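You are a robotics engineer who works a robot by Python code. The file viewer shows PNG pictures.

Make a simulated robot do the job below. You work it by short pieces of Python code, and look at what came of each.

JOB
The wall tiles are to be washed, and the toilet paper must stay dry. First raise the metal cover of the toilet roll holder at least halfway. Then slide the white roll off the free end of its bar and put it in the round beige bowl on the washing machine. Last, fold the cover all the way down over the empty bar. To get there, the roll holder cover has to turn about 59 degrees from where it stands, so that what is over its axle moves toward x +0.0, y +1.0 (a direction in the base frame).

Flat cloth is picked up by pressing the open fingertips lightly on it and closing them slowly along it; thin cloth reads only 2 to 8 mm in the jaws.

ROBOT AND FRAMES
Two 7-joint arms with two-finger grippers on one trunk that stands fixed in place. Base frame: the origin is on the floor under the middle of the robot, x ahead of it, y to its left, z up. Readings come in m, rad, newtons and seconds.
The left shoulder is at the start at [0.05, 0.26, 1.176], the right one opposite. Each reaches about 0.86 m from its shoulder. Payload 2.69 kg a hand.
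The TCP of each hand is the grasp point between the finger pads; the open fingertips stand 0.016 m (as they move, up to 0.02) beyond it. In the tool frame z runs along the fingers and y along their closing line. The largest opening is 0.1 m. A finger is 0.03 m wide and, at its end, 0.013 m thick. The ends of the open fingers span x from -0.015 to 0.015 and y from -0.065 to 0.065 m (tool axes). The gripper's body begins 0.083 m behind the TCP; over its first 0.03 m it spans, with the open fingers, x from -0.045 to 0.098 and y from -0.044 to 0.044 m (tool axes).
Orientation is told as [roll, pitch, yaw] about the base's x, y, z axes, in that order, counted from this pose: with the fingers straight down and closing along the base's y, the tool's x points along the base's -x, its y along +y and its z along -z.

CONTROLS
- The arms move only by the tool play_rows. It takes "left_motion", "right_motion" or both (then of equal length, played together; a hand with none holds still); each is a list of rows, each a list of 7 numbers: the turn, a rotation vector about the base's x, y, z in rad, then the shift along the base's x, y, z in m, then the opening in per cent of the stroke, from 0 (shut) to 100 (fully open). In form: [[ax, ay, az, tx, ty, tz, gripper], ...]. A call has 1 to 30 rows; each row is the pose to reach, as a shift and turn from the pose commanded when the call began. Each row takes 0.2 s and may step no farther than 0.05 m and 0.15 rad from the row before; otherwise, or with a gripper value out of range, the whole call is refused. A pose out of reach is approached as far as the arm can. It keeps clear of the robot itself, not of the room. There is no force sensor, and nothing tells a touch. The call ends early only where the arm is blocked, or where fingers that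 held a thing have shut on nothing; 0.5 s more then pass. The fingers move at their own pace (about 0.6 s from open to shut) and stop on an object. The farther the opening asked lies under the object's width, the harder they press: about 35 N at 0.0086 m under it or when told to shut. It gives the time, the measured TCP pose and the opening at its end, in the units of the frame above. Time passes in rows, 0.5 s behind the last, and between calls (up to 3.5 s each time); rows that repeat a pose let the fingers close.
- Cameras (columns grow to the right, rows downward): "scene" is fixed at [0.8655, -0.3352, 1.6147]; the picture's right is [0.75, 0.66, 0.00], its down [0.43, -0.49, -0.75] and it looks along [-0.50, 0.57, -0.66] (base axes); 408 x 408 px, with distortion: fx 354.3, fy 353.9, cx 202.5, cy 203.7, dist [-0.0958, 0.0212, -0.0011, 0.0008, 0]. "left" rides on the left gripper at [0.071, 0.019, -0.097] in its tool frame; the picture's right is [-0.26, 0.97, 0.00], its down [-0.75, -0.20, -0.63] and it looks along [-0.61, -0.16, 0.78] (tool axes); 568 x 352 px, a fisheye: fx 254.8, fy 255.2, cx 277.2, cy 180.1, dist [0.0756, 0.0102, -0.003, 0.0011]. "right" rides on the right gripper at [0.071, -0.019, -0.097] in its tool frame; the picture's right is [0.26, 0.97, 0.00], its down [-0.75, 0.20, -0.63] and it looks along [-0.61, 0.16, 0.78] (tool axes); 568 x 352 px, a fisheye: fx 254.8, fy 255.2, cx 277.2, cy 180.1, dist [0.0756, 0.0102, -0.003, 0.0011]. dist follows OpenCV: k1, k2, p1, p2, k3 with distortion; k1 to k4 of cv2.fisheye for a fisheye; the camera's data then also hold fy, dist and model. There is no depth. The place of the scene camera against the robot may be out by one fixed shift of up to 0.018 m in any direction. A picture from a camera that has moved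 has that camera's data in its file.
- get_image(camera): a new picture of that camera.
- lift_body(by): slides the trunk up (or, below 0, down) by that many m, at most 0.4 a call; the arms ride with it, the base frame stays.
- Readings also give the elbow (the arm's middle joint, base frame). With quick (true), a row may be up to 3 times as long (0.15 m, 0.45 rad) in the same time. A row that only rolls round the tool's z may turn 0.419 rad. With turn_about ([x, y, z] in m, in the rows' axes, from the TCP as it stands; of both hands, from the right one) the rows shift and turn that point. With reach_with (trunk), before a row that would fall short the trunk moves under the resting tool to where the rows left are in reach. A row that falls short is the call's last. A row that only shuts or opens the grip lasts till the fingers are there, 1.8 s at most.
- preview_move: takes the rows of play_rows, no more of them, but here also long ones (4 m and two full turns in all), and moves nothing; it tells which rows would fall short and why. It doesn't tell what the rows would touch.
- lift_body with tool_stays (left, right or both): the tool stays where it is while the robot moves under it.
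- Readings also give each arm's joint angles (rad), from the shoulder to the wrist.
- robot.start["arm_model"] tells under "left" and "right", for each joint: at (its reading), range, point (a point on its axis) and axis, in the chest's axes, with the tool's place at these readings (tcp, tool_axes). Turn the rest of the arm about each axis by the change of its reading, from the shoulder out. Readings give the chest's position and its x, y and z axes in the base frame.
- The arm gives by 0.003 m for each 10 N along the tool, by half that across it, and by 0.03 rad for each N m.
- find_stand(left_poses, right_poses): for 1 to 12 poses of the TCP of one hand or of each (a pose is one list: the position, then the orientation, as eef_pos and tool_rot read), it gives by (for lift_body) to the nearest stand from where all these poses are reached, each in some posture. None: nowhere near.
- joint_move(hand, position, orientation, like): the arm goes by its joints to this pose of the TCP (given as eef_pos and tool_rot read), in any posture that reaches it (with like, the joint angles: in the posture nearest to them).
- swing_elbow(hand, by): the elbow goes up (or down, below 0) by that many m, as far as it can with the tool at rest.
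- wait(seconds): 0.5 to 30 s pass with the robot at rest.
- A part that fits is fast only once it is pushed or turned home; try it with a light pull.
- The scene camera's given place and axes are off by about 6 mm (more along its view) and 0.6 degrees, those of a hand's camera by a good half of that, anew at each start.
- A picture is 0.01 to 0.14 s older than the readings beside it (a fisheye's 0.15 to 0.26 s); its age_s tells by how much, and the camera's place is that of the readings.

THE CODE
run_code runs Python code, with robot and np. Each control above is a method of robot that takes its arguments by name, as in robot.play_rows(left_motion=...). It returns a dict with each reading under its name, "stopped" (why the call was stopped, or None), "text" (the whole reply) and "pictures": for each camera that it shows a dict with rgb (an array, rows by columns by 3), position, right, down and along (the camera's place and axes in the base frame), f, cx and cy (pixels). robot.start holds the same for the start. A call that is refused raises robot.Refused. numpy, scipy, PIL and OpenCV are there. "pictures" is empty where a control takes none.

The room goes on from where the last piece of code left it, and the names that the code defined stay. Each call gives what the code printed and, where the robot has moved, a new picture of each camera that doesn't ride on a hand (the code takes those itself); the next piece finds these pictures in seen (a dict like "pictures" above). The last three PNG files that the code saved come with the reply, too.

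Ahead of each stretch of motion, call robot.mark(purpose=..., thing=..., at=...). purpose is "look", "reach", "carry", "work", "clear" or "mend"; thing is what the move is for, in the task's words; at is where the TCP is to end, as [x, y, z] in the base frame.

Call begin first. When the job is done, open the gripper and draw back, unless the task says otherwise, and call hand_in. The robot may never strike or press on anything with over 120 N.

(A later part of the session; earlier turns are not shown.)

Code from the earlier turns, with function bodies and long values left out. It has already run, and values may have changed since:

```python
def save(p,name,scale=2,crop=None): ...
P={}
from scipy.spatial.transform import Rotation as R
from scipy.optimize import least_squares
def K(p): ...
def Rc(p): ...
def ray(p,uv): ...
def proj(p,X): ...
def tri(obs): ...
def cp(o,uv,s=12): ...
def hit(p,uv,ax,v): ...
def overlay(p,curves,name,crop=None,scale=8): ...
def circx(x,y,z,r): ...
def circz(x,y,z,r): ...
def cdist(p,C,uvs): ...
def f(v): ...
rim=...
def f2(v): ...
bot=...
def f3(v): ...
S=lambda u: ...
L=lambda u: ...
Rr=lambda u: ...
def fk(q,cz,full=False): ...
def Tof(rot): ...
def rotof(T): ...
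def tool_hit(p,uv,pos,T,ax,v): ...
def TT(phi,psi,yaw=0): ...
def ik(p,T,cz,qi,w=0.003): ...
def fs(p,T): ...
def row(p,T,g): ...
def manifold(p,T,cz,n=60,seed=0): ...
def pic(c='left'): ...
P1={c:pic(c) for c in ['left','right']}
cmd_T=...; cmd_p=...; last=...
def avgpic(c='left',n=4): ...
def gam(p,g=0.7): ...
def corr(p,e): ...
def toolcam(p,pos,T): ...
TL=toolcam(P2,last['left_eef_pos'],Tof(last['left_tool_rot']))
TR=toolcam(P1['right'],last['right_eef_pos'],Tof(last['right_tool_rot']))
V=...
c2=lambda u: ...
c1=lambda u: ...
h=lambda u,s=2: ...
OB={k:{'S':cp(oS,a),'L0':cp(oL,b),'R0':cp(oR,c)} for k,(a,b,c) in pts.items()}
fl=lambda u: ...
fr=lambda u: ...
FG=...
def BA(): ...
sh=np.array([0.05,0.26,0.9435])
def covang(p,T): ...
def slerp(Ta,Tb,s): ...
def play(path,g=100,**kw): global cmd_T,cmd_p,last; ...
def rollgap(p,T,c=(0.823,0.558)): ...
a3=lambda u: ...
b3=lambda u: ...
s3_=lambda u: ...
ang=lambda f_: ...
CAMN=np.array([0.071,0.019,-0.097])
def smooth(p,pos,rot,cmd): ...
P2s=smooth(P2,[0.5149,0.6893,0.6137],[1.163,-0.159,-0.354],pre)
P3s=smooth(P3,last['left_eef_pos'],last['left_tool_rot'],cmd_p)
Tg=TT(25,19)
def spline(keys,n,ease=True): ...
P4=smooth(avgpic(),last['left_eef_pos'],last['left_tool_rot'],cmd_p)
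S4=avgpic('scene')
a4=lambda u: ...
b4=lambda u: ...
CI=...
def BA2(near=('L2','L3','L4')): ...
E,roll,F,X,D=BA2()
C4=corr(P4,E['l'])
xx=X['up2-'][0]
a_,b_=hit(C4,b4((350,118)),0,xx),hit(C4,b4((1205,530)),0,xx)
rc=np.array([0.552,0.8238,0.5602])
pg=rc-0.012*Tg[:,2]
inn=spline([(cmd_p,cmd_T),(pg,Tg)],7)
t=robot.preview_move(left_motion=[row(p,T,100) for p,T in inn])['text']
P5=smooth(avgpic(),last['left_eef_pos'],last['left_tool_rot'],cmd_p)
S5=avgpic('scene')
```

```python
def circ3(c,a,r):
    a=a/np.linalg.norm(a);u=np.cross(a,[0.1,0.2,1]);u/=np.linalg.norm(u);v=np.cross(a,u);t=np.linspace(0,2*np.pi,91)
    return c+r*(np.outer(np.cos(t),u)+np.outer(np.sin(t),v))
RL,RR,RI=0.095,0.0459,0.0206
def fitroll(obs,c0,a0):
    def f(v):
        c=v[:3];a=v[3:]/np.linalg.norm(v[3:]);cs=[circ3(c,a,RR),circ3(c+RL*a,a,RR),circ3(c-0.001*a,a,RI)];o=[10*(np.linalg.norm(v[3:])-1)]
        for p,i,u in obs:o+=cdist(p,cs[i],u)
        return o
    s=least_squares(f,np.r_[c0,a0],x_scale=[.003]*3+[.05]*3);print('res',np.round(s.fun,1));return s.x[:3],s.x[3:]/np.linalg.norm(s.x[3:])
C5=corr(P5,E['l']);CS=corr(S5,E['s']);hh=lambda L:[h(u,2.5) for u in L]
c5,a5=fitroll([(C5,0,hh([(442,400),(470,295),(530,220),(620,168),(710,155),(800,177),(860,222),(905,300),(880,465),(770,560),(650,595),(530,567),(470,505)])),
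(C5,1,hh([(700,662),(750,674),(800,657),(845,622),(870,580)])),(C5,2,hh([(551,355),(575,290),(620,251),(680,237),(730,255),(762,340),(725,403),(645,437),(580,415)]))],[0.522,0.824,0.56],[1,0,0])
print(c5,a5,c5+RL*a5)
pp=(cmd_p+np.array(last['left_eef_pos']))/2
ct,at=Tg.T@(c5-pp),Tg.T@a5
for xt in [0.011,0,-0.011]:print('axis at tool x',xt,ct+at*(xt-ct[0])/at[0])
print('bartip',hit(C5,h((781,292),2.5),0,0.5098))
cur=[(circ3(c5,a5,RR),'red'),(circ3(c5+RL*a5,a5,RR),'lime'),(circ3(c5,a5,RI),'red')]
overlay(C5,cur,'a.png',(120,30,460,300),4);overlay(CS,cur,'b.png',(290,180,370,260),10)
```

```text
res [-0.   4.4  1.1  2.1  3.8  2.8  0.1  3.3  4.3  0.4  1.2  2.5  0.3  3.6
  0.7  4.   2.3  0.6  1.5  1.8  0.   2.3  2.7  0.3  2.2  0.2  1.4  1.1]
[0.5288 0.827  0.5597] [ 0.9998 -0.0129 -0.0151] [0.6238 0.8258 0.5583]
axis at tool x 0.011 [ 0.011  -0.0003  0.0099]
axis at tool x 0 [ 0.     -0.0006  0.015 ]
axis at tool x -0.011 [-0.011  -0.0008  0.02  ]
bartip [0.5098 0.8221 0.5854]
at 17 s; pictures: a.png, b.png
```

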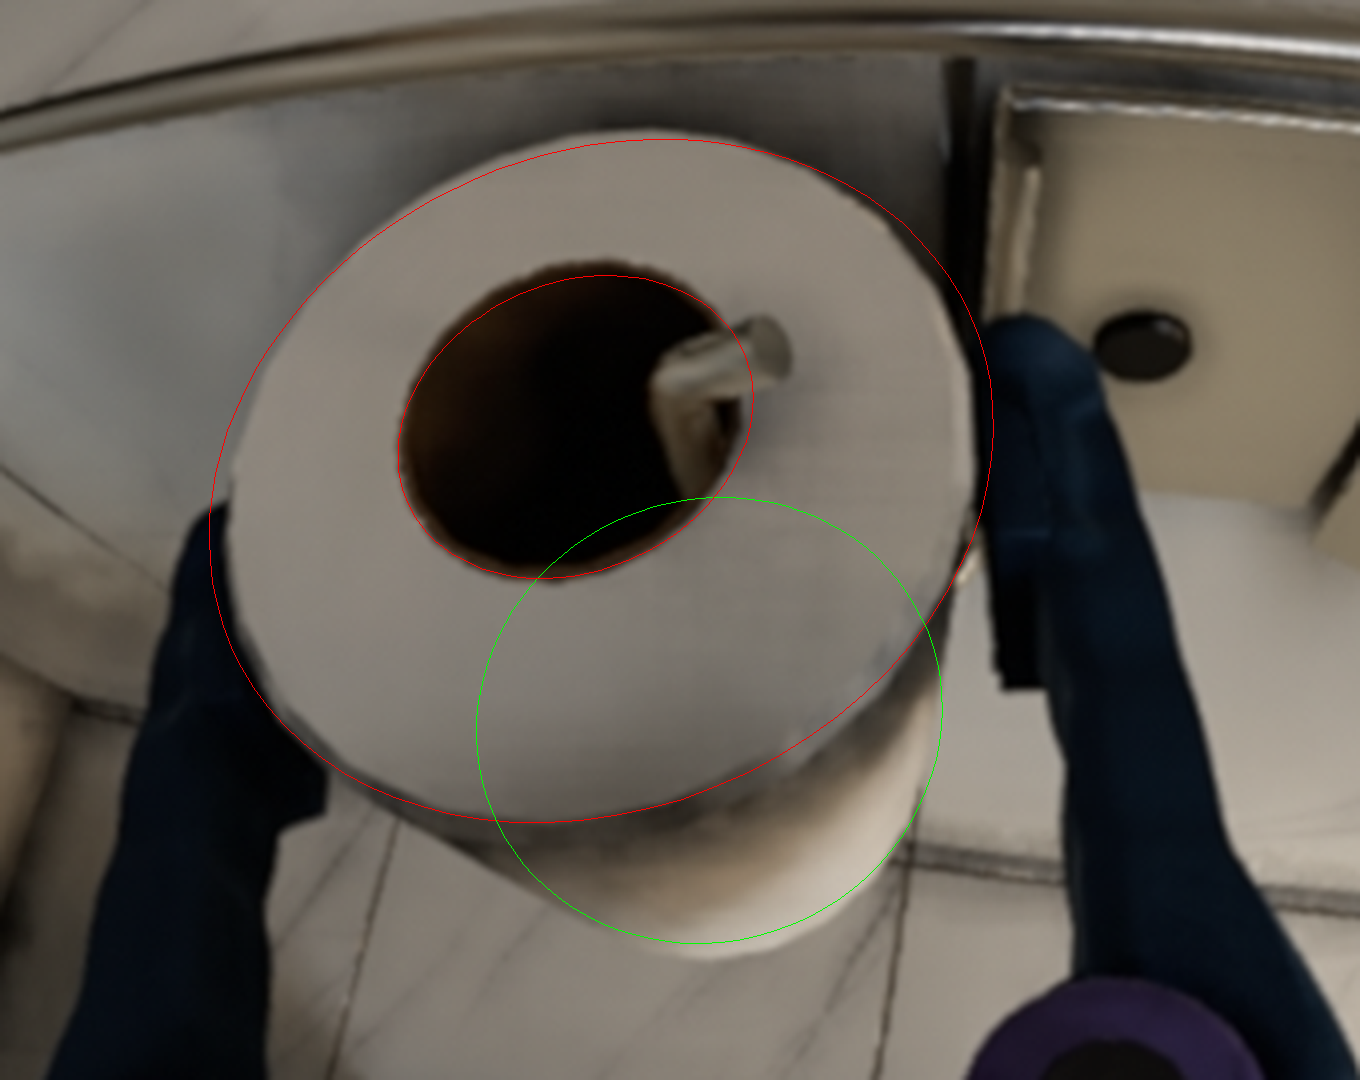

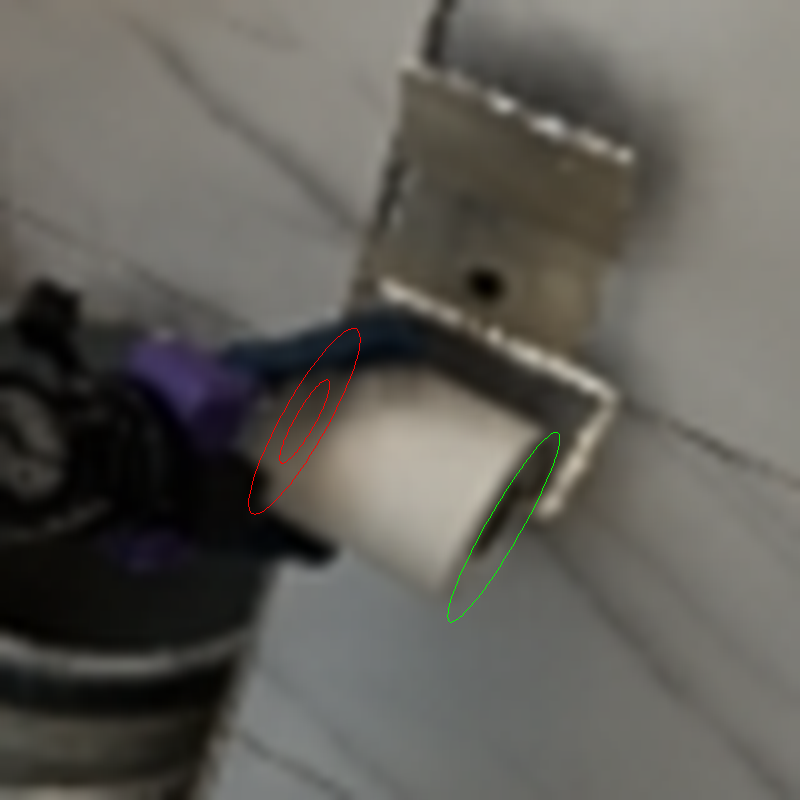

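```python
def ell3(c,a,r1,r2,yv):
    a=a/np.linalg.norm(a);u=yv-a*(a@yv);u/=np.linalg.norm(u);v=np.cross(a,u);t=np.linspace(0,2*np.pi,91)
    return c+r1*np.outer(np.cos(t),u)+r2*np.outer(np.sin(t),v)
def rollcurves(v,yv):
    c=v[:3];a=v[3:6]/np.linalg.norm(v[3:6]);s1,s2=v[6:8]
    return [ell3(c,a,RR*s1,RR*s2,yv),ell3(c+RL*a,a,RR*s1,RR*s2,yv),ell3(c-0.001*a,a,RI*s1,RI*s2,yv)]
def fitroll(obs,c0,a0,yv):
    def f(v):
        cs=rollcurves(v,yv);o=[10*(np.linalg.norm(v[3:6])-1),30*(v[6]*v[7]-1)]
        for p,i,u in obs:o+=cdist(p,cs[i],u)
        return o
    s=least_squares(f,np.r_[c0,a0,0.97,1.02],x_scale=[.003]*3+[.05]*5);print('res',np.round(s.fun,1));return s.x
obs5=[(C5,0,hh([(442,400),(470,295),(530,220),(620,168),(710,155),(800,177),(860,222),(905,300),(880,465),(770,560),(650,595),(530,567),(470,505)])),
(C5,1,hh([(700,662),(750,674),(800,657),(845,622),(870,580)])),(C5,2,hh([(551,355),(575,290),(620,251),(680,237),(730,255),(762,340),(725,403),(645,437),(580,415)])),
(CS,1,[cp((290,180),u,10) for u in [(440,590),(462,528),(500,465),(542,428)]])]
v5=fitroll(obs5,[0.522,0.824,0.56],[1,0,0],Tg[:,1]);print(v5)
c5,a5=v5[:3],v5[3:6];ct,at=Tg.T@(c5-pp),Tg.T@a5
for xt in [0.011,0,-0.011]:print('axis at tool x',xt,ct+at*(xt-ct[0])/at[0])
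cur=list(zip(rollcurves(v5,Tg[:,1]),['red','lime','red']))
overlay(C5,cur,'a.png',(120,30,460,300),3);overlay(CS,cur,'b.png',(290,180,370,260),10)
```

```text
res [-0.  -1.6  0.5  0.1  0.7  0.8  0.2  0.5  0.9  0.4  1.5  1.6  0.9  0.
  0.7  0.9  1.4  0.   0.1  0.2  0.5  0.4  0.1  0.4  0.4  0.3  0.5  1.3
  0.6  0.7  1.2  1.4  0.9]
[ 0.5264  0.8262  0.5608  0.9997 -0.0163 -0.0174  0.9279  1.0192]
axis at tool x 0.011 [0.011  0.0003 0.0087]
axis at tool x 0 [0.     0.     0.0137]
axis at tool x -0.011 [-0.011  -0.0002  0.0187]
at 17 s; pictures: a.png, b.png
```

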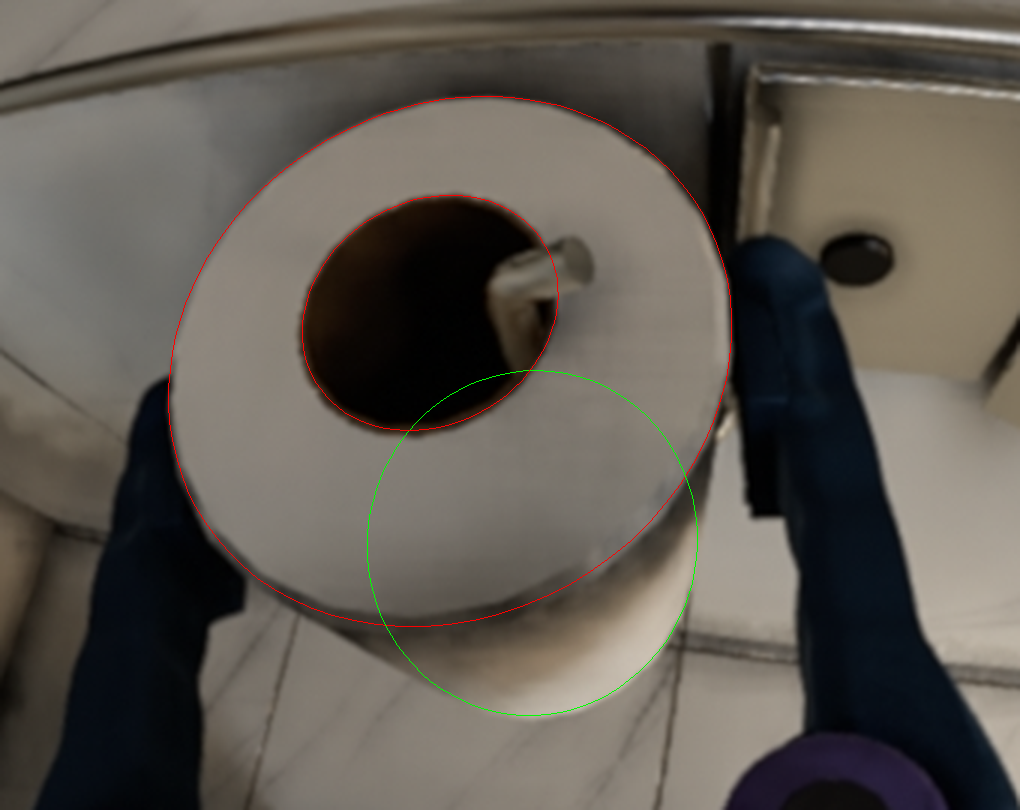

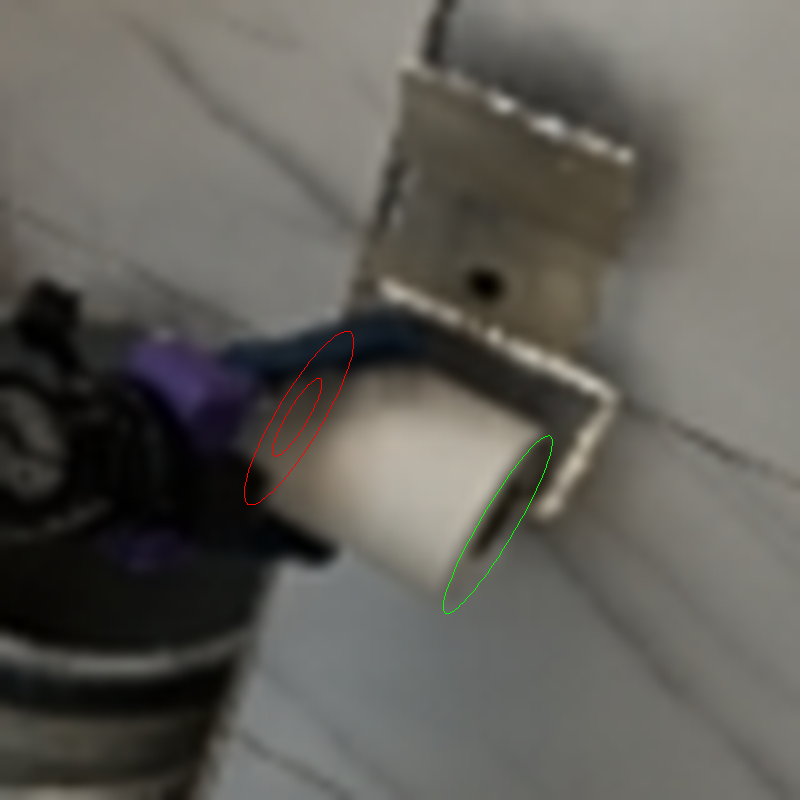

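```python
offs=[(0,-0.001,0.004),(-0.001,-0.0025,0.011),(-0.002,-0.0035,0.016),(-0.006,-0.004,0.018),(-0.014,-0.004,0.0185)]+[(x,-0.004,0.0185) for x in [-0.026,-0.04,-0.055,-0.07,-0.085,-0.1,-0.115,-0.127,-0.135]]
path=[(pg+np.array(o),Tg) for o in offs]
t=robot.preview_move(left_motion=[row(p,T,85) for p,T in path])['text'];print(t)
assert 'every row' in t
robot.mark(purpose="carry",thing="white toilet roll, off the free end of its bar",at=path[-1][0].tolist())
play(path,85)
P6=smooth(avgpic(),last['left_eef_pos'],last['left_tool_rot'],cmd_p);save(gam(P6),'a.png',2.5);S6=avgpic('scene');save(S6,'b.png',8,(260,160,370,270))
```

```text
every row is in reach
stopped: None | pos [0.4114, 0.8101, 0.5815] err [-0.0005  0.0006 -0.0007] rot err [ 0.001   0.0007 -0.0016] w 0.0876 q [0.595, 1.349, -1.384, 1.236, -0.162, -0.923, 0.918] chest [0.0003, 0.0004, 0.9434]
cam est [[-1.4, 0.3, 0.1], [0.4, 0.2, -0.4], [1.0, -0.4, 0.3]]
at 20 s; pictures: scene, a.png, b.png
```

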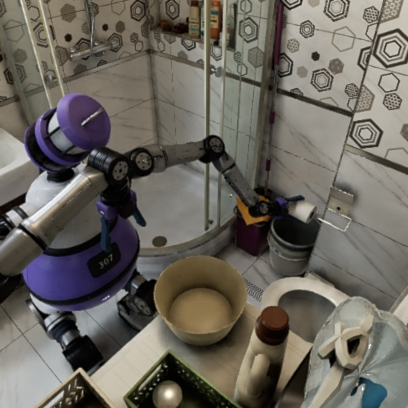

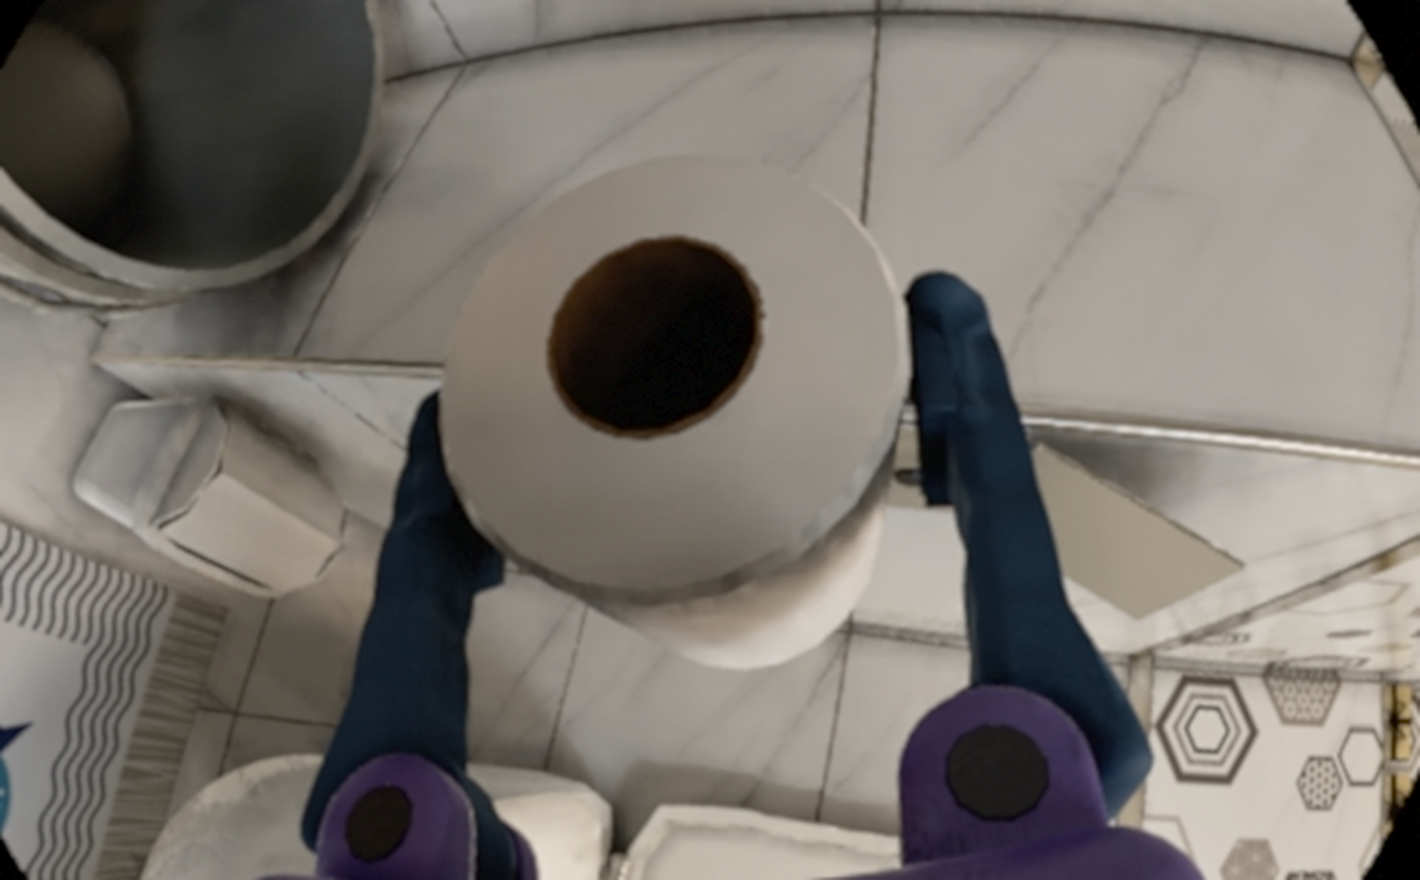

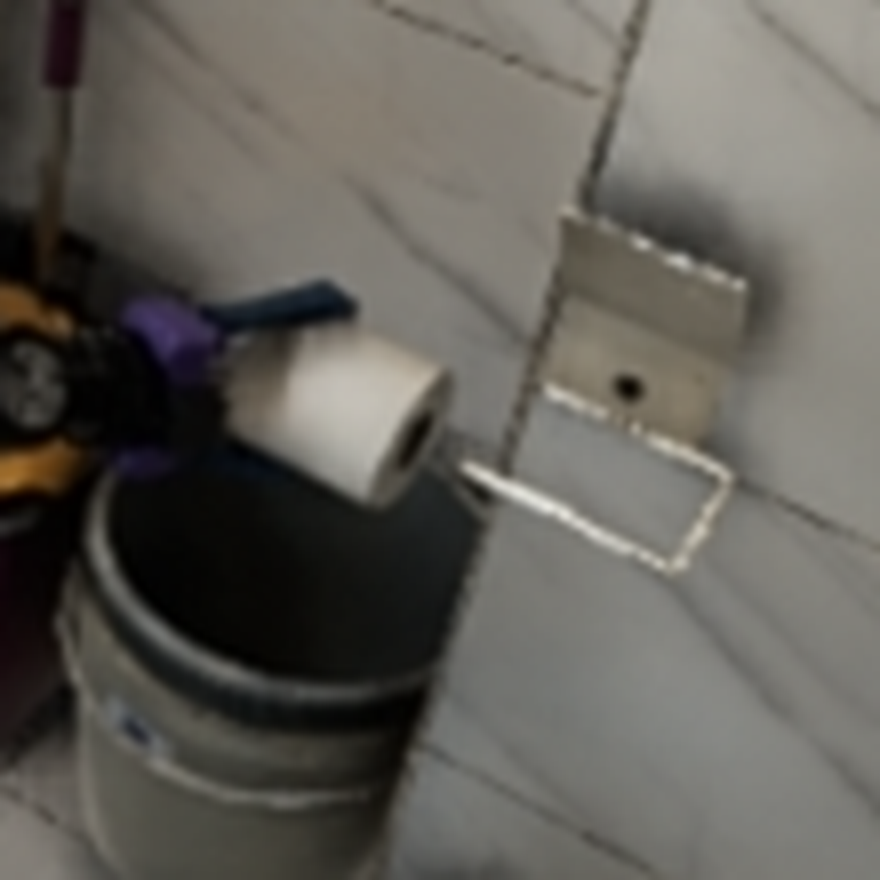

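```python
CC={'scene':corr(P['scene'],E['s']),'left':corr(P['left'],E['l']),'right':corr(P['right'],E['r']),'r1':corr(P1['right'],E['r'])}
rim['r1']=[h(u) for u in [(345,538),(400,526),(470,527),(550,542),(610,568),(636,602),(610,638),(540,658),(460,661),(380,645)]]
s2=least_squares(lambda v:sum([cdist(CC[c],circz(*v),rim[c]) for c in rim],[]),[0.55,0.01,0.95,0.1]);print('rim',s2.x,np.abs(s2.fun).max())
s3=least_squares(lambda v:sum([cdist(CC[c],circz(*v),bot[c]) for c in bot],[]),[0.55,0.01,0.85,0.08]);print('floor',s3.x)
Tb=TT(20,90,-30)
above=np.array([0.54,0.025,1.06])
keys=[(cmd_p,cmd_T),([0.405,0.77,0.63],TT(26,22)),([0.41,0.63,0.82],TT(27,42,-6)),([0.435,0.43,0.99],TT(27,65,-15)),([0.485,0.22,1.06],TT(24,82,-25)),(above,Tb)]
carry=spline(keys,30)
q=np.array(last['left_joint angles']);pv=(cmd_p,cmd_T)
for p,T in carry:
    q,e=ik(p,T,0.9435,q,3e-4);print(np.round(p,3),np.round(q,2),round(e,4),round(np.linalg.norm(p-pv[0]),3),round(R.from_matrix(T@pv[1].T).magnitude(),3));pv=(p,T)
print(robot.preview_move(left_motion=[row(p,T,82) for p,T in carry])['text'])
print(robot.preview_move(left_motion=[row(p,T,82) for p,T in carry[1::2]+[([0.54,0.02,0.915],Tb)]])['text'])
```

```text
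rim [0.5552 0.015  0.9534 0.1038] 2.2461226265576686
floor [0.5535 0.0165 0.8569 0.0763]
[0.41  0.799 0.594] [ 0.6   1.39 -1.38  1.32 -0.14 -0.95  0.9 ] 0.0 0.016 0.014
[0.407 0.787 0.61 ] [ 0.61  1.45 -1.37  1.42 -0.11 -0.98  0.87] 0.0 0.02 0.017
[0.405 0.772 0.627] [ 0.62  1.5  -1.36  1.52 -0.07 -1.01  0.84] 0.0 0.023 0.021
[0.405 0.756 0.648] [ 0.64  1.56 -1.34  1.63 -0.01 -1.02  0.79] 0.0 0.026 0.037
[0.405 0.74  0.671] [ 0.66  1.62 -1.31  1.73  0.06 -1.03  0.74] 0.0 0.029 0.044
[0.406 0.722 0.696] [ 0.69  1.68 -1.27  1.82  0.15 -1.03  0.67] 0.0 0.031 0.048
[0.406 0.703 0.724] [ 0.72  1.74 -1.22  1.91  0.26 -1.03  0.59] 0.0 0.033 0.051
[0.407 0.684 0.752] [ 0.75  1.79 -1.16  1.99  0.39 -1.05  0.51] 0.0 0.035 0.055
[0.408 0.662 0.782] [ 0.79  1.84 -1.09  2.05  0.53 -1.07  0.43] 0.0 0.036 0.058
[0.41  0.638 0.811] [ 0.83  1.86 -1.01  2.11  0.67 -1.11  0.34] 0.0 0.038 0.06
[0.411 0.612 0.839] [ 0.87  1.86 -0.92  2.15  0.82 -1.18  0.26] 0.0 0.039 0.063
[0.414 0.584 0.869] [ 0.91  1.83 -0.81  2.17  0.96 -1.29  0.19] 0.0 0.041 0.066
[0.417 0.553 0.899] [ 0.96  1.75 -0.69  2.17  1.08 -1.44  0.13] 0.0 0.042 0.067
[0.421 0.522 0.927] [ 1.03  1.62 -0.58  2.16  1.15 -1.63  0.1 ] 0.0 0.043 0.068
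[0.426 0.489 0.954] [ 1.16  1.44 -0.54  2.13  1.18 -1.84  0.1 ] 0.0 0.043 0.069
[0.431 0.455 0.977] [ 1.29  1.28 -0.55  2.09  1.21 -2.    0.14] 0.0 0.041 0.069
[0.437 0.42  0.995] [ 1.57  1.23 -0.79  2.05  1.32 -2.01  0.23] 0.0 0.04 0.066
[0.444 0.383 1.013] [ 1.76  1.14 -0.96  2.    1.41 -2.01  0.31] 0.0 0.041 0.063
[0.452 0.346 1.03 ] [ 1.86  1.04 -1.04  1.93  1.49 -2.01  0.38] 0.0 0.042 0.061
[0.462 0.309 1.044] [ 1.91  0.93 -1.07  1.85  1.54 -2.01  0.44] 0.0 0.041 0.06
[0.471 0.272 1.054] [ 1.92  0.83 -1.07  1.78  1.57 -2.    0.48] 0.0 0.04 0.058
[0.481 0.236 1.059] [ 1.93  0.74 -1.07  1.71  1.59 -1.98  0.52] 0.0 0.037 0.055
[0.49  0.202 1.06 ] [ 1.93  0.65 -1.08  1.66  1.59 -1.96  0.55] 0.0 0.035 0.041
[0.499 0.169 1.06 ] [ 1.93  0.56 -1.1   1.59  1.59 -1.95  0.57] 0.0 0.034 0.03
[0.507 0.138 1.06 ] [ 1.93  0.48 -1.11  1.52  1.59 -1.93  0.58] 0.0 0.032 0.028
[0.515 0.11  1.06 ] [ 1.94  0.4  -1.12  1.44  1.58 -1.91  0.58] 0.0 0.03 0.026
[0.523 0.083 1.06 ] [ 1.94  0.33 -1.13  1.37  1.58 -1.89  0.57] 0.0 0.027 0.023
[0.529 0.06  1.06 ] [ 1.95  0.26 -1.14  1.29  1.57 -1.88  0.56] 0.0 0.024 0.02
[0.535 0.041 1.06 ] [ 1.95  0.21 -1.15  1.22  1.57 -1.87  0.55] 0.0 0.02 0.017
[0.54  0.025 1.06 ] [ 1.96  0.16 -1.15  1.16  1.56 -1.85  0.53] 0.0 0.017 0.014
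every row is in reach
every row is in reach
at 20 s; pictures: scene
```

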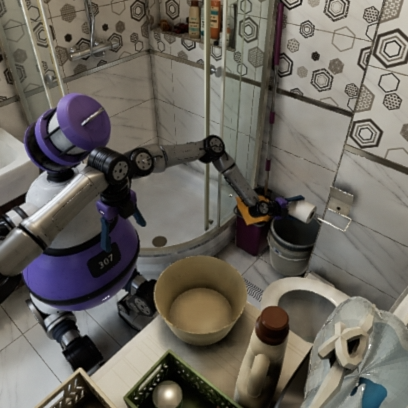

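```python
keys=[(cmd_p,cmd_T),([0.407,0.775,0.63],TT(27,21)),([0.425,0.66,0.82],TT(35,36,-6)),([0.46,0.46,0.985],TT(39,60,-15)),([0.505,0.23,1.055],TT(33,81,-25)),(above,Tb)]
carry=spline(keys,30)
q=np.array(last['left_joint angles']);pv=(cmd_p,cmd_T)
for p,T in carry:
    q,e=ik(p,T,0.9435,q,3e-4);print(np.round(p,3),np.round(q,2),'el',np.round(fk(q,0.9435,True)[2][3],2),'cam',np.round(p+T@[0.098,0.02,-0.097],2),round(np.linalg.norm(p-pv[0]),3),round(R.from_matrix(T@pv[1].T).magnitude(),3));pv=(p,T)
print(robot.preview_move(left_motion=[row(p,T,82) for p,T in carry])['text'])
print(robot.preview_move(left_motion=[row(p,T,82) for p,T in carry[1::2]+[([0.54,0.02,0.915],Tb)]])['text'])
```

```text
[0.41  0.8   0.595] [ 0.6   1.39 -1.38  1.32 -0.15 -0.95  0.9 ] el [0.1  0.58 0.88] cam [0.28 0.76 0.63] 0.017 0.014
[0.408 0.788 0.612] [ 0.61  1.45 -1.37  1.42 -0.12 -0.98  0.88] el [0.09 0.59 0.9 ] cam [0.28 0.75 0.65] 0.02 0.017
[0.407 0.774 0.631] [ 0.62  1.51 -1.36  1.52 -0.1  -1.    0.85] el [0.08 0.59 0.91] cam [0.28 0.74 0.66] 0.023 0.021
[0.407 0.76  0.653] [ 0.64  1.57 -1.34  1.62 -0.06 -0.99  0.82] el [0.07 0.59 0.93] cam [0.28 0.73 0.69] 0.026 0.04
[0.409 0.746 0.679] [ 0.66  1.64 -1.32  1.72 -0.01 -0.98  0.77] el [0.05 0.59 0.95] cam [0.28 0.72 0.71] 0.029 0.045
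[0.411 0.73  0.706] [ 0.68  1.71 -1.28  1.81  0.06 -0.96  0.72] el [0.04 0.59 0.97] cam [0.28 0.71 0.74] 0.032 0.049
[0.414 0.714 0.736] [ 0.71  1.77 -1.23  1.89  0.15 -0.93  0.65] el [0.02 0.59 0.98] cam [0.28 0.7  0.77] 0.034 0.053
[0.418 0.697 0.767] [ 0.73  1.83 -1.17  1.96  0.27 -0.9   0.57] el [0.01 0.58 1.  ] cam [0.28 0.69 0.8 ] 0.035 0.056
[0.422 0.677 0.797] [ 0.75  1.88 -1.1   2.01  0.4  -0.88  0.48] el [-0.    0.58  1.01] cam [0.29 0.68 0.83] 0.037 0.059
[0.426 0.654 0.827] [ 0.77  1.92 -1.01  2.07  0.54 -0.88  0.39] el [-0.01  0.58  1.02] cam [0.29 0.66 0.86] 0.037 0.063
[0.43  0.628 0.856] [ 0.78  1.94 -0.91  2.11  0.73 -0.92  0.28] el [-0.01  0.57  1.03] cam [0.29 0.64 0.89] 0.04 0.071
[0.435 0.599 0.885] [ 0.8   1.93 -0.79  2.13  0.91 -0.98  0.19] el [-0.01  0.57  1.02] cam [0.3  0.62 0.91] 0.042 0.073
[0.441 0.567 0.914] [ 0.82  1.88 -0.66  2.14  1.05 -1.09  0.12] el [-0.    0.58  1.02] cam [0.31 0.59 0.94] 0.043 0.074
[0.447 0.534 0.94 ] [ 0.84  1.78 -0.51  2.14  1.15 -1.25  0.07] el [0.02 0.58 1.  ] cam [0.31 0.57 0.97] 0.043 0.075
[0.453 0.499 0.964] [ 0.93  1.59 -0.4   2.13  1.18 -1.47  0.04] el [0.06 0.59 0.96] cam [0.32 0.54 0.99] 0.043 0.076
[0.459 0.463 0.983] [ 1.09  1.39 -0.41  2.11  1.17 -1.68  0.05] el [0.12 0.58 0.93] cam [0.33 0.51 1.01] 0.041 0.076
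[0.466 0.427 1.   ] [ 1.25  1.21 -0.46  2.07  1.17 -1.85  0.09] el [0.17 0.57 0.92] cam [0.34 0.48 1.02] 0.041 0.07
[0.474 0.389 1.016] [ 1.38  1.06 -0.52  2.02  1.18 -1.97  0.15] el [0.22 0.54 0.93] cam [0.35 0.44 1.04] 0.042 0.069
[0.482 0.35  1.03 ] [ 1.51  0.96 -0.62  1.96  1.24 -2.01  0.23] el [0.25 0.52 0.95] cam [0.36 0.41 1.06] 0.042 0.068
[0.489 0.311 1.042] [ 1.61  0.88 -0.72  1.9   1.29 -2.01  0.32] el [0.27 0.51 0.97] cam [0.37 0.37 1.07] 0.041 0.066
[0.497 0.273 1.05 ] [ 1.66  0.78 -0.76  1.84  1.33 -2.01  0.39] el [0.29 0.48 0.98] cam [0.38 0.34 1.08] 0.04 0.064
[0.504 0.236 1.055] [ 1.68  0.69 -0.78  1.78  1.34 -2.01  0.44] el [0.31 0.46 0.99] cam [0.39 0.31 1.09] 0.037 0.062
[0.51  0.202 1.056] [ 1.72  0.6  -0.82  1.71  1.35 -2.01  0.49] el [0.33 0.43 1.  ] cam [0.4  0.27 1.09] 0.035 0.049
[0.516 0.169 1.057] [ 1.75  0.51 -0.86  1.63  1.37 -2.01  0.52] el [0.34 0.41 1.01] cam [0.4  0.24 1.1 ] 0.034 0.047
[0.521 0.138 1.058] [ 1.77  0.42 -0.89  1.55  1.37 -2.01  0.54] el [0.35 0.38 1.02] cam [0.41 0.21 1.1 ] 0.032 0.043
[0.526 0.109 1.059] [ 1.79  0.34 -0.91  1.47  1.37 -2.    0.54] el [0.36 0.36 1.02] cam [0.42 0.19 1.11] 0.029 0.04
[0.531 0.083 1.06 ] [ 1.81  0.27 -0.92  1.38  1.37 -2.    0.55] el [0.36 0.33 1.03] cam [0.43 0.16 1.11] 0.026 0.036
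[0.534 0.06  1.06 ] [ 1.82  0.2  -0.93  1.3   1.37 -1.99  0.54] el [0.36 0.31 1.04] cam [0.43 0.14 1.11] 0.023 0.031
[0.537 0.041 1.06 ] [ 1.84  0.15 -0.94  1.23  1.38 -1.98  0.53] el [0.36 0.29 1.04] cam [0.44 0.12 1.12] 0.02 0.026
[0.54  0.025 1.06 ] [ 1.85  0.1  -0.95  1.16  1.38 -1.98  0.52] el [0.36 0.28 1.05] cam [0.44 0.1  1.12] 0.016 0.021
every row is in reach
every row is in reach
at 20 s; pictures: scene
```

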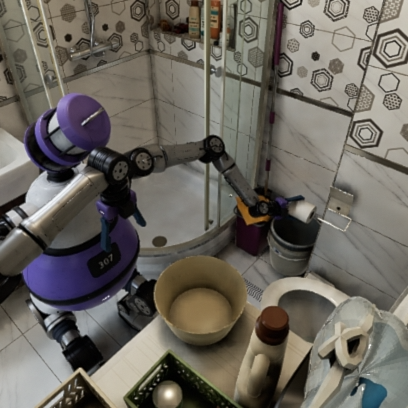

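```python
CS=corr(P['scene'],E['s'])
for u in [(385,690),(480,655),(560,617),(590,590)]: print('tray foot',hit(CS,h(u,2.5),2,0.0))
for u in [(850,5),(900,40),(950,70)]: print('tray foot r',hit(CC['right'],h(u),2,0.0))
for u in [(360,630),(450,613),(517,572),(546,562)]: print('rail',hit(CS,h(u,2.5),2,0.15),hit(CS,h(u,2.5),2,0.2))
keys=[(cmd_p,cmd_T),([0.412,0.755,0.62],TT(24,23)),([0.46,0.635,0.78],TT(22,42,-5)),([0.49,0.45,0.96],TT(27,65,-14)),([0.515,0.23,1.052],TT(27,83,-24)),(above,Tb)]
carry=spline(keys,30)
q=np.array(last['left_joint angles']);pv=(cmd_p,cmd_T)
rollT=np.concatenate([circ3(ct,at,0.047),circ3(ct+RL*at,at,0.047)])
for p,T in carry:
    q,e=ik(p,T,0.9435,q,3e-4);W=p+rollT@T.T;print(np.round(p,3),np.round(q,2),'el',np.round(fk(q,0.9435,True)[2][3],2),'roll',np.round(W.min(0),3),np.round(W.max(0),3),round(np.linalg.norm(p-pv[0]),3));pv=(p,T)
print(robot.preview_move(left_motion=[row(p,T,82) for p,T in carry])['text'])
print(robot.preview_move(left_motion=[row(p,T,82) for p,T in carry[1::2]+[([0.54,0.02,0.915],Tb)]])['text'])
```

```text
tray foot [-0.1546  0.4135 -0.    ]
tray foot [-0.0624  0.632   0.    ]
tray foot [0.0037 0.8497 0.    ]
tray foot [0.0035 0.9713 0.    ]
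tray foot r [0.0006 0.6803 0.    ]
tray foot r [0.0156 0.8564 0.    ]
tray foot r [0.0128 1.0481 0.    ]
rail [-0.2213  0.4195  0.15  ] [-0.1843  0.3938  0.2   ]
rail [-0.1083  0.5869  0.15  ] [-0.0752  0.5555  0.2   ]
rail [-0.0805  0.7838  0.15  ] [-0.0483  0.7456  0.2   ]
rail [-0.0507  0.8545  0.15  ] [-0.0195  0.8139  0.2   ]
[0.412 0.796 0.591] [ 0.6   1.38 -1.38  1.32 -0.13 -0.96  0.89] el [0.1  0.58 0.88] roll [0.391 0.76  0.538] [0.488 0.855 0.634] 0.016
[0.412 0.779 0.601] [ 0.62  1.41 -1.37  1.41 -0.09 -1.01  0.85] el [0.09 0.58 0.89] roll [0.391 0.743 0.548] [0.488 0.838 0.644] 0.02
[0.412 0.761 0.614] [ 0.63  1.45 -1.36  1.51 -0.04 -1.06  0.81] el [0.09 0.59 0.9 ] roll [0.391 0.726 0.561] [0.488 0.82  0.657] 0.022
[0.413 0.744 0.631] [ 0.65  1.5  -1.34  1.6   0.02 -1.09  0.76] el [0.08 0.59 0.91] roll [0.392 0.708 0.577] [0.489 0.802 0.674] 0.024
[0.417 0.726 0.651] [ 0.68  1.54 -1.31  1.69  0.1  -1.1   0.7 ] el [0.07 0.59 0.92] roll [0.395 0.689 0.597] [0.493 0.785 0.693] 0.027
[0.424 0.709 0.675] [ 0.71  1.57 -1.26  1.77  0.2  -1.12  0.62] el [0.07 0.59 0.93] roll [0.402 0.671 0.619] [0.501 0.767 0.716] 0.03
[0.433 0.691 0.701] [ 0.75  1.6  -1.2   1.83  0.31 -1.15  0.52] el [0.06 0.59 0.94] roll [0.411 0.652 0.645] [0.511 0.749 0.742] 0.033
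[0.444 0.672 0.729] [ 0.8   1.61 -1.14  1.87  0.43 -1.19  0.42] el [0.06 0.59 0.94] roll [0.422 0.632 0.672] [0.522 0.731 0.77 ] 0.035
[0.454 0.652 0.758] [ 0.86  1.6  -1.07  1.91  0.55 -1.25  0.33] el [0.06 0.59 0.95] roll [0.431 0.611 0.7  ] [0.533 0.71  0.798] 0.037
[0.461 0.629 0.787] [ 0.92  1.59 -1.01  1.94  0.66 -1.33  0.25] el [0.07 0.59 0.94] roll [0.438 0.586 0.728] [0.541 0.687 0.826] 0.037
[0.467 0.604 0.816] [ 0.98  1.57 -0.95  1.97  0.76 -1.4   0.19] el [0.07 0.59 0.94] roll [0.443 0.557 0.757] [0.548 0.661 0.855] 0.039
[0.472 0.577 0.846] [ 1.05  1.53 -0.89  1.99  0.86 -1.49  0.13] el [0.08 0.59 0.94] roll [0.446 0.528 0.788] [0.554 0.635 0.884] 0.041
[0.476 0.549 0.876] [ 1.12  1.47 -0.83  1.99  0.94 -1.59  0.1 ] el [0.1  0.59 0.93] roll [0.45  0.497 0.818] [0.56  0.606 0.914] 0.041
[0.481 0.52  0.906] [ 1.2   1.39 -0.79  1.98  1.01 -1.7   0.08] el [0.12 0.58 0.93] roll [0.453 0.465 0.848] [0.566 0.577 0.942] 0.042
[0.485 0.489 0.932] [ 1.29  1.3  -0.75  1.96  1.07 -1.8   0.09] el [0.15 0.57 0.93] roll [0.456 0.431 0.874] [0.571 0.545 0.969] 0.041
[0.489 0.457 0.956] [ 1.36  1.21 -0.73  1.94  1.12 -1.88  0.11] el [0.18 0.56 0.93] roll [0.459 0.396 0.897] [0.576 0.512 0.994] 0.04
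[0.494 0.423 0.977] [ 1.44  1.1  -0.73  1.9   1.16 -1.97  0.15] el [0.21 0.55 0.94] roll [0.462 0.36  0.918] [0.581 0.478 1.014] 0.04
[0.498 0.387 0.997] [ 1.55  1.02 -0.79  1.86  1.23 -2.01  0.22] el [0.24 0.53 0.95] roll [0.466 0.321 0.938] [0.586 0.441 1.035] 0.042
[0.502 0.35  1.017] [ 1.67  0.94 -0.88  1.81  1.31 -2.01  0.29] el [0.25 0.52 0.98] roll [0.469 0.282 0.957] [0.591 0.404 1.054] 0.042
[0.506 0.312 1.033] [ 1.73  0.86 -0.92  1.75  1.37 -2.01  0.35] el [0.27 0.5  0.99] roll [0.471 0.243 0.973] [0.595 0.366 1.07 ] 0.041
[0.51  0.275 1.044] [ 1.77  0.77 -0.92  1.7   1.41 -2.01  0.4 ] el [0.29 0.48 1.  ] roll [0.474 0.204 0.985] [0.599 0.328 1.082] 0.039
[0.514 0.239 1.051] [ 1.78  0.69 -0.92  1.66  1.43 -2.    0.45] el [0.31 0.46 1.01] roll [0.477 0.166 0.991] [0.603 0.292 1.089] 0.037
[0.518 0.205 1.054] [ 1.79  0.6  -0.93  1.61  1.44 -1.99  0.49] el [0.32 0.43 1.02] roll [0.481 0.131 0.994] [0.607 0.257 1.09 ] 0.035
[0.522 0.172 1.056] [ 1.81  0.51 -0.95  1.55  1.44 -1.99  0.52] el [0.33 0.41 1.02] roll [0.484 0.097 0.996] [0.611 0.224 1.091] 0.033
[0.526 0.141 1.057] [ 1.83  0.43 -0.97  1.48  1.44 -1.99  0.53] el [0.34 0.38 1.03] roll [0.487 0.065 0.997] [0.615 0.192 1.092] 0.032
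[0.529 0.111 1.058] [ 1.84  0.36 -0.98  1.42  1.44 -1.98  0.54] el [0.35 0.36 1.04] roll [0.489 0.035 0.997] [0.618 0.163 1.094] 0.029
[0.533 0.085 1.059] [ 1.85  0.28 -0.99  1.35  1.44 -1.97  0.55] el [0.36 0.34 1.04] roll [0.492 0.008 0.996] [0.621 0.136 1.095] 0.027
[0.535 0.061 1.06 ] [ 1.86  0.22 -1.    1.28  1.44 -1.96  0.54] el [0.36 0.32 1.05] roll [ 0.494 -0.016  0.996] [0.624 0.113 1.095] 0.024
[0.538 0.041 1.06 ] [ 1.88  0.17 -1.01  1.22  1.44 -1.95  0.54] el [0.36 0.3  1.05] roll [ 0.496 -0.037  0.995] [0.626 0.092 1.096] 0.02
[0.54  0.025 1.06 ] [ 1.89  0.12 -1.01  1.16  1.44 -1.94  0.53] el [0.36 0.28 1.06] roll [ 0.498 -0.054  0.995] [0.628 0.076 1.096] 0.016
every row is in reach
every row is in reach
at 20 s; pictures: scene
```

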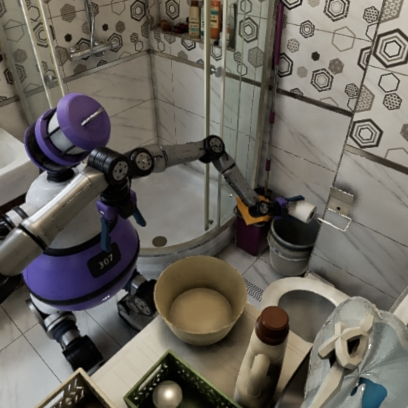

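```python
robot.mark(purpose="carry",thing="white toilet roll to the round beige bowl",at=above.tolist())
r=play(carry,82)
P7=smooth(avgpic(),last['left_eef_pos'],last['left_tool_rot'],cmd_p);save(gam(P7),'a.png',2.5);S7=avgpic('scene');save(S7,'b.png',5,(110,150,310,370));R7=avgpic('right');save(R7,'c.png',2)
```

```text
stopped: stopped in row 19 (left hand): the held thing left the tool; the commanded pose is now the measured one | pos [0.5, 0.363, 1.0095] err [-0.04    0.338  -0.0505] rot err [ 0.2291 -0.2238  0.1848] w 0.0812 q [1.775, 1.023, -1.047, 1.82, 1.374, -1.918, 0.288] chest [0.0002, 0.0004, 0.9441]
cam est [[-13.9, 112.1, -15.8], [-13.1, 113.0, -17.4], [26.9, -225.0, 33.1]]
at 25 s; pictures: scene, a.png, b.png, c.png
```

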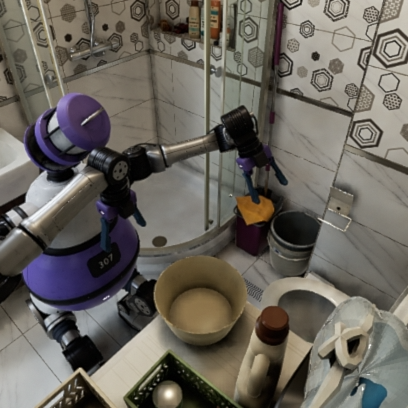

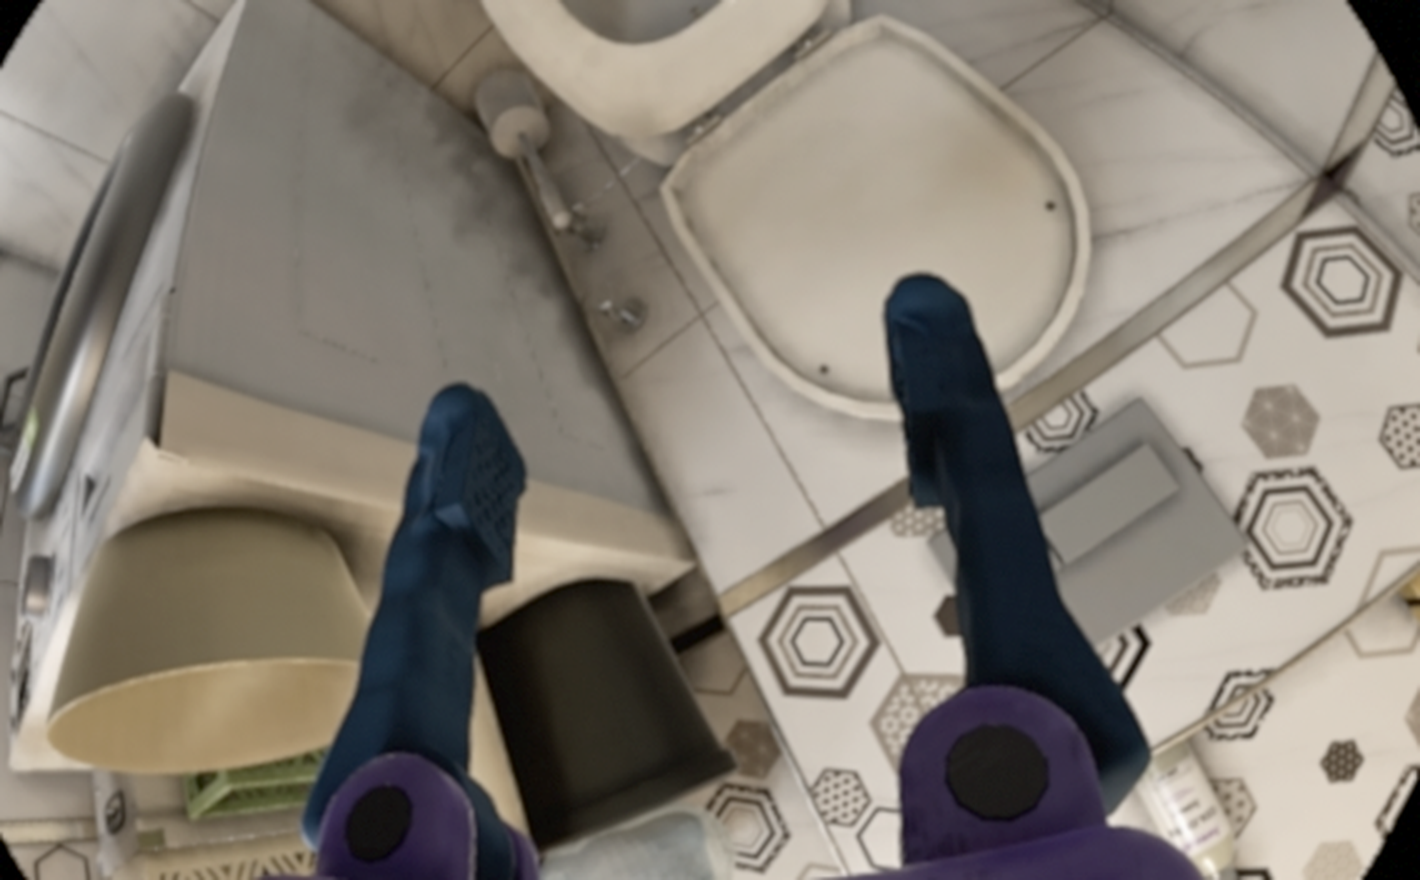

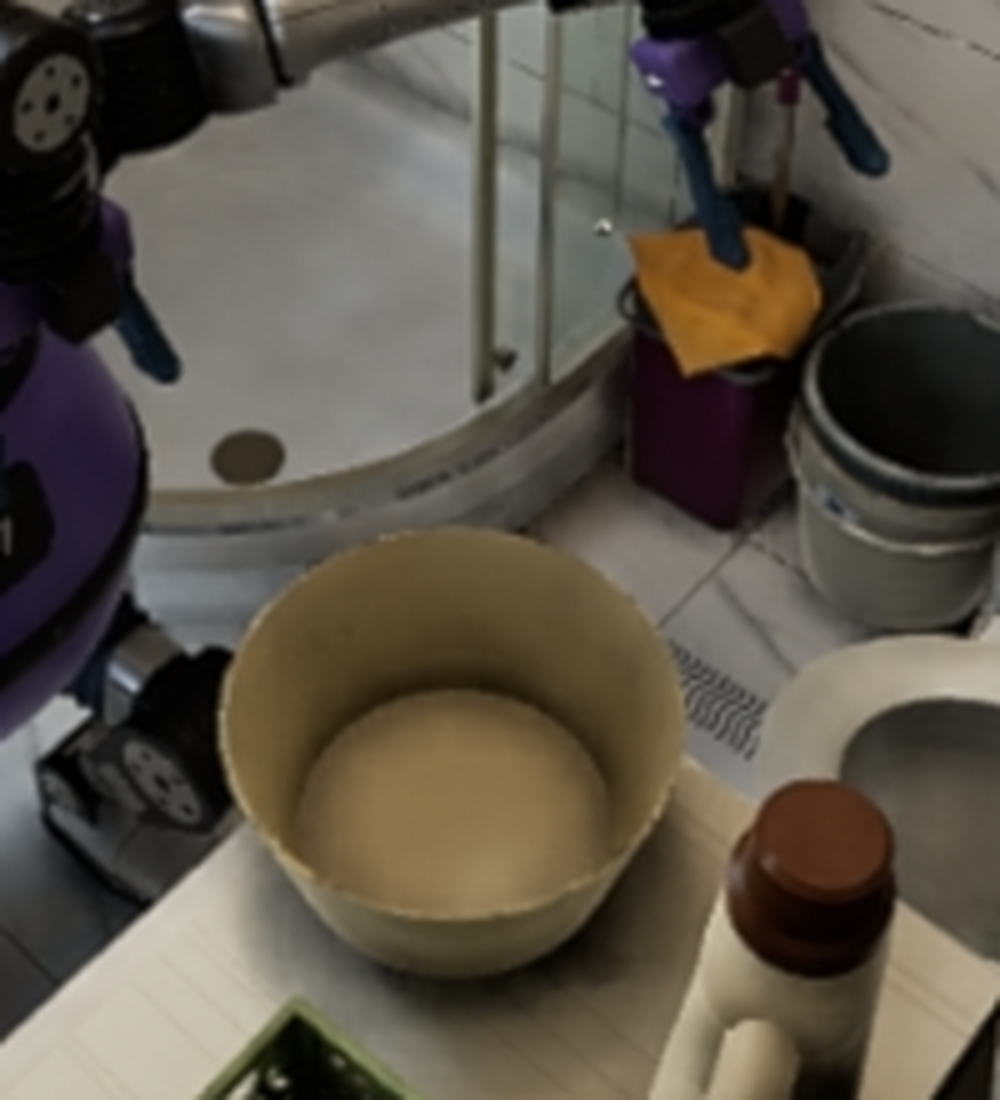

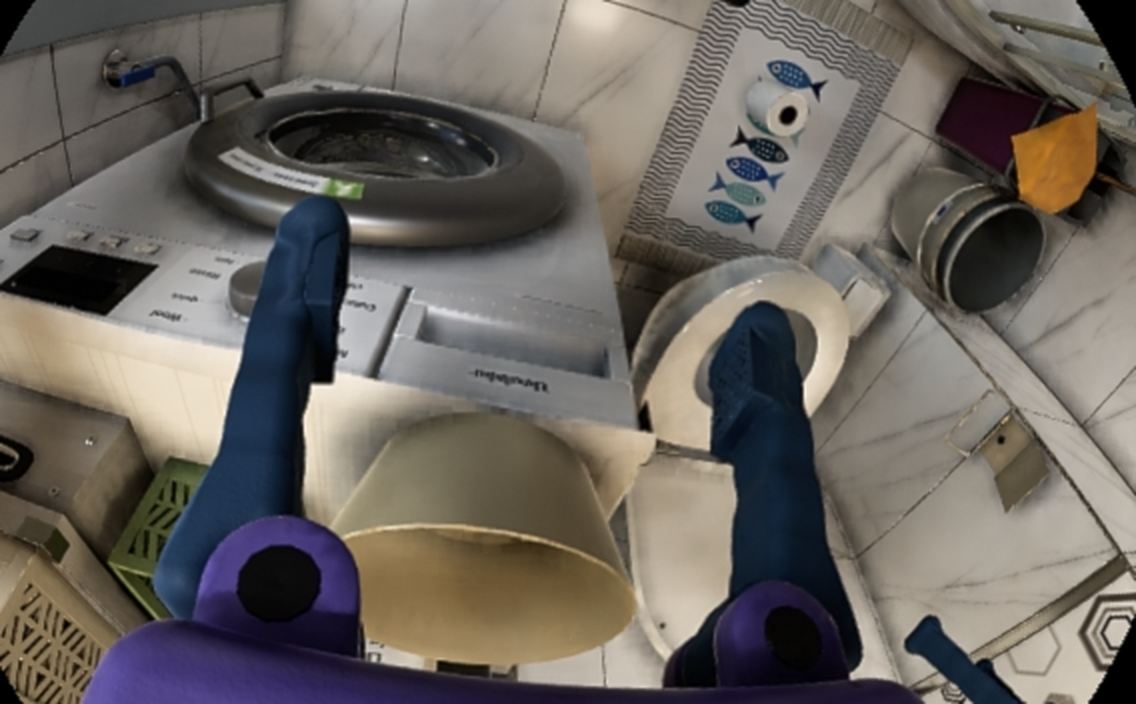

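```python
print(last['text'])
cmd_p=np.array(last['left_eef_pos']);cmd_T=Tof(last['left_tool_rot'])
R7=avgpic('right',6);CR=corr(R7,E['r'])
for z in [0.095,0.1,0.105]:
    p=hit(CR,h((789,115)),2,z);print(p,np.linalg.norm(p-sh))
save(R7,'a.png',14,(355,20,425,90))
save(gam(avgpic('scene')),'b.png',5,(0,180,220,400))
```

```text
clock: 24.4
left_eef_pos: [0.5, 0.363, 1.0095]
left_tool_rot: [0.333, -0.438, -0.466]
left_gripper_width: 0.0812
left_joint angles: [1.775, 1.023, -1.047, 1.82, 1.374, -1.918, 0.288]
left_elbow: [0.2325, 0.5327, 0.9936]
right_eef_pos: [0.3082, 0.0022, 0.9874]
right_tool_rot: [0.0, 0.002, 0.001]
right_gripper_width: 0.1
right_joint angles: [2.122, 0.211, -1.342, 1.765, -0.962, 1.766, -1.461]
right_elbow: [0.3263, -0.3096, 1.1182]
left joints allow a turn about the tool's z of: [3.316, -2.618]
trunk travel left (down, up): [-0.001, 0.321]
chest position: [0.0002, 0.0004, 0.9441]
chest axes: [[1.0, 0.0, -0.0001], [0.0, 1.0, -0.0002], [0.0001, 0.0002, 1.0]]
stopped in row 19 (left hand): the held thing left the tool; the commanded pose is now the measured one
[0.3006 0.4823 0.095 ] 0.9122239299129973
[0.3003 0.4798 0.1   ] 0.9068791505502856
[0.3    0.4773 0.105 ] 0.9015374768908748
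at 25 s; pictures: a.png, b.png
```

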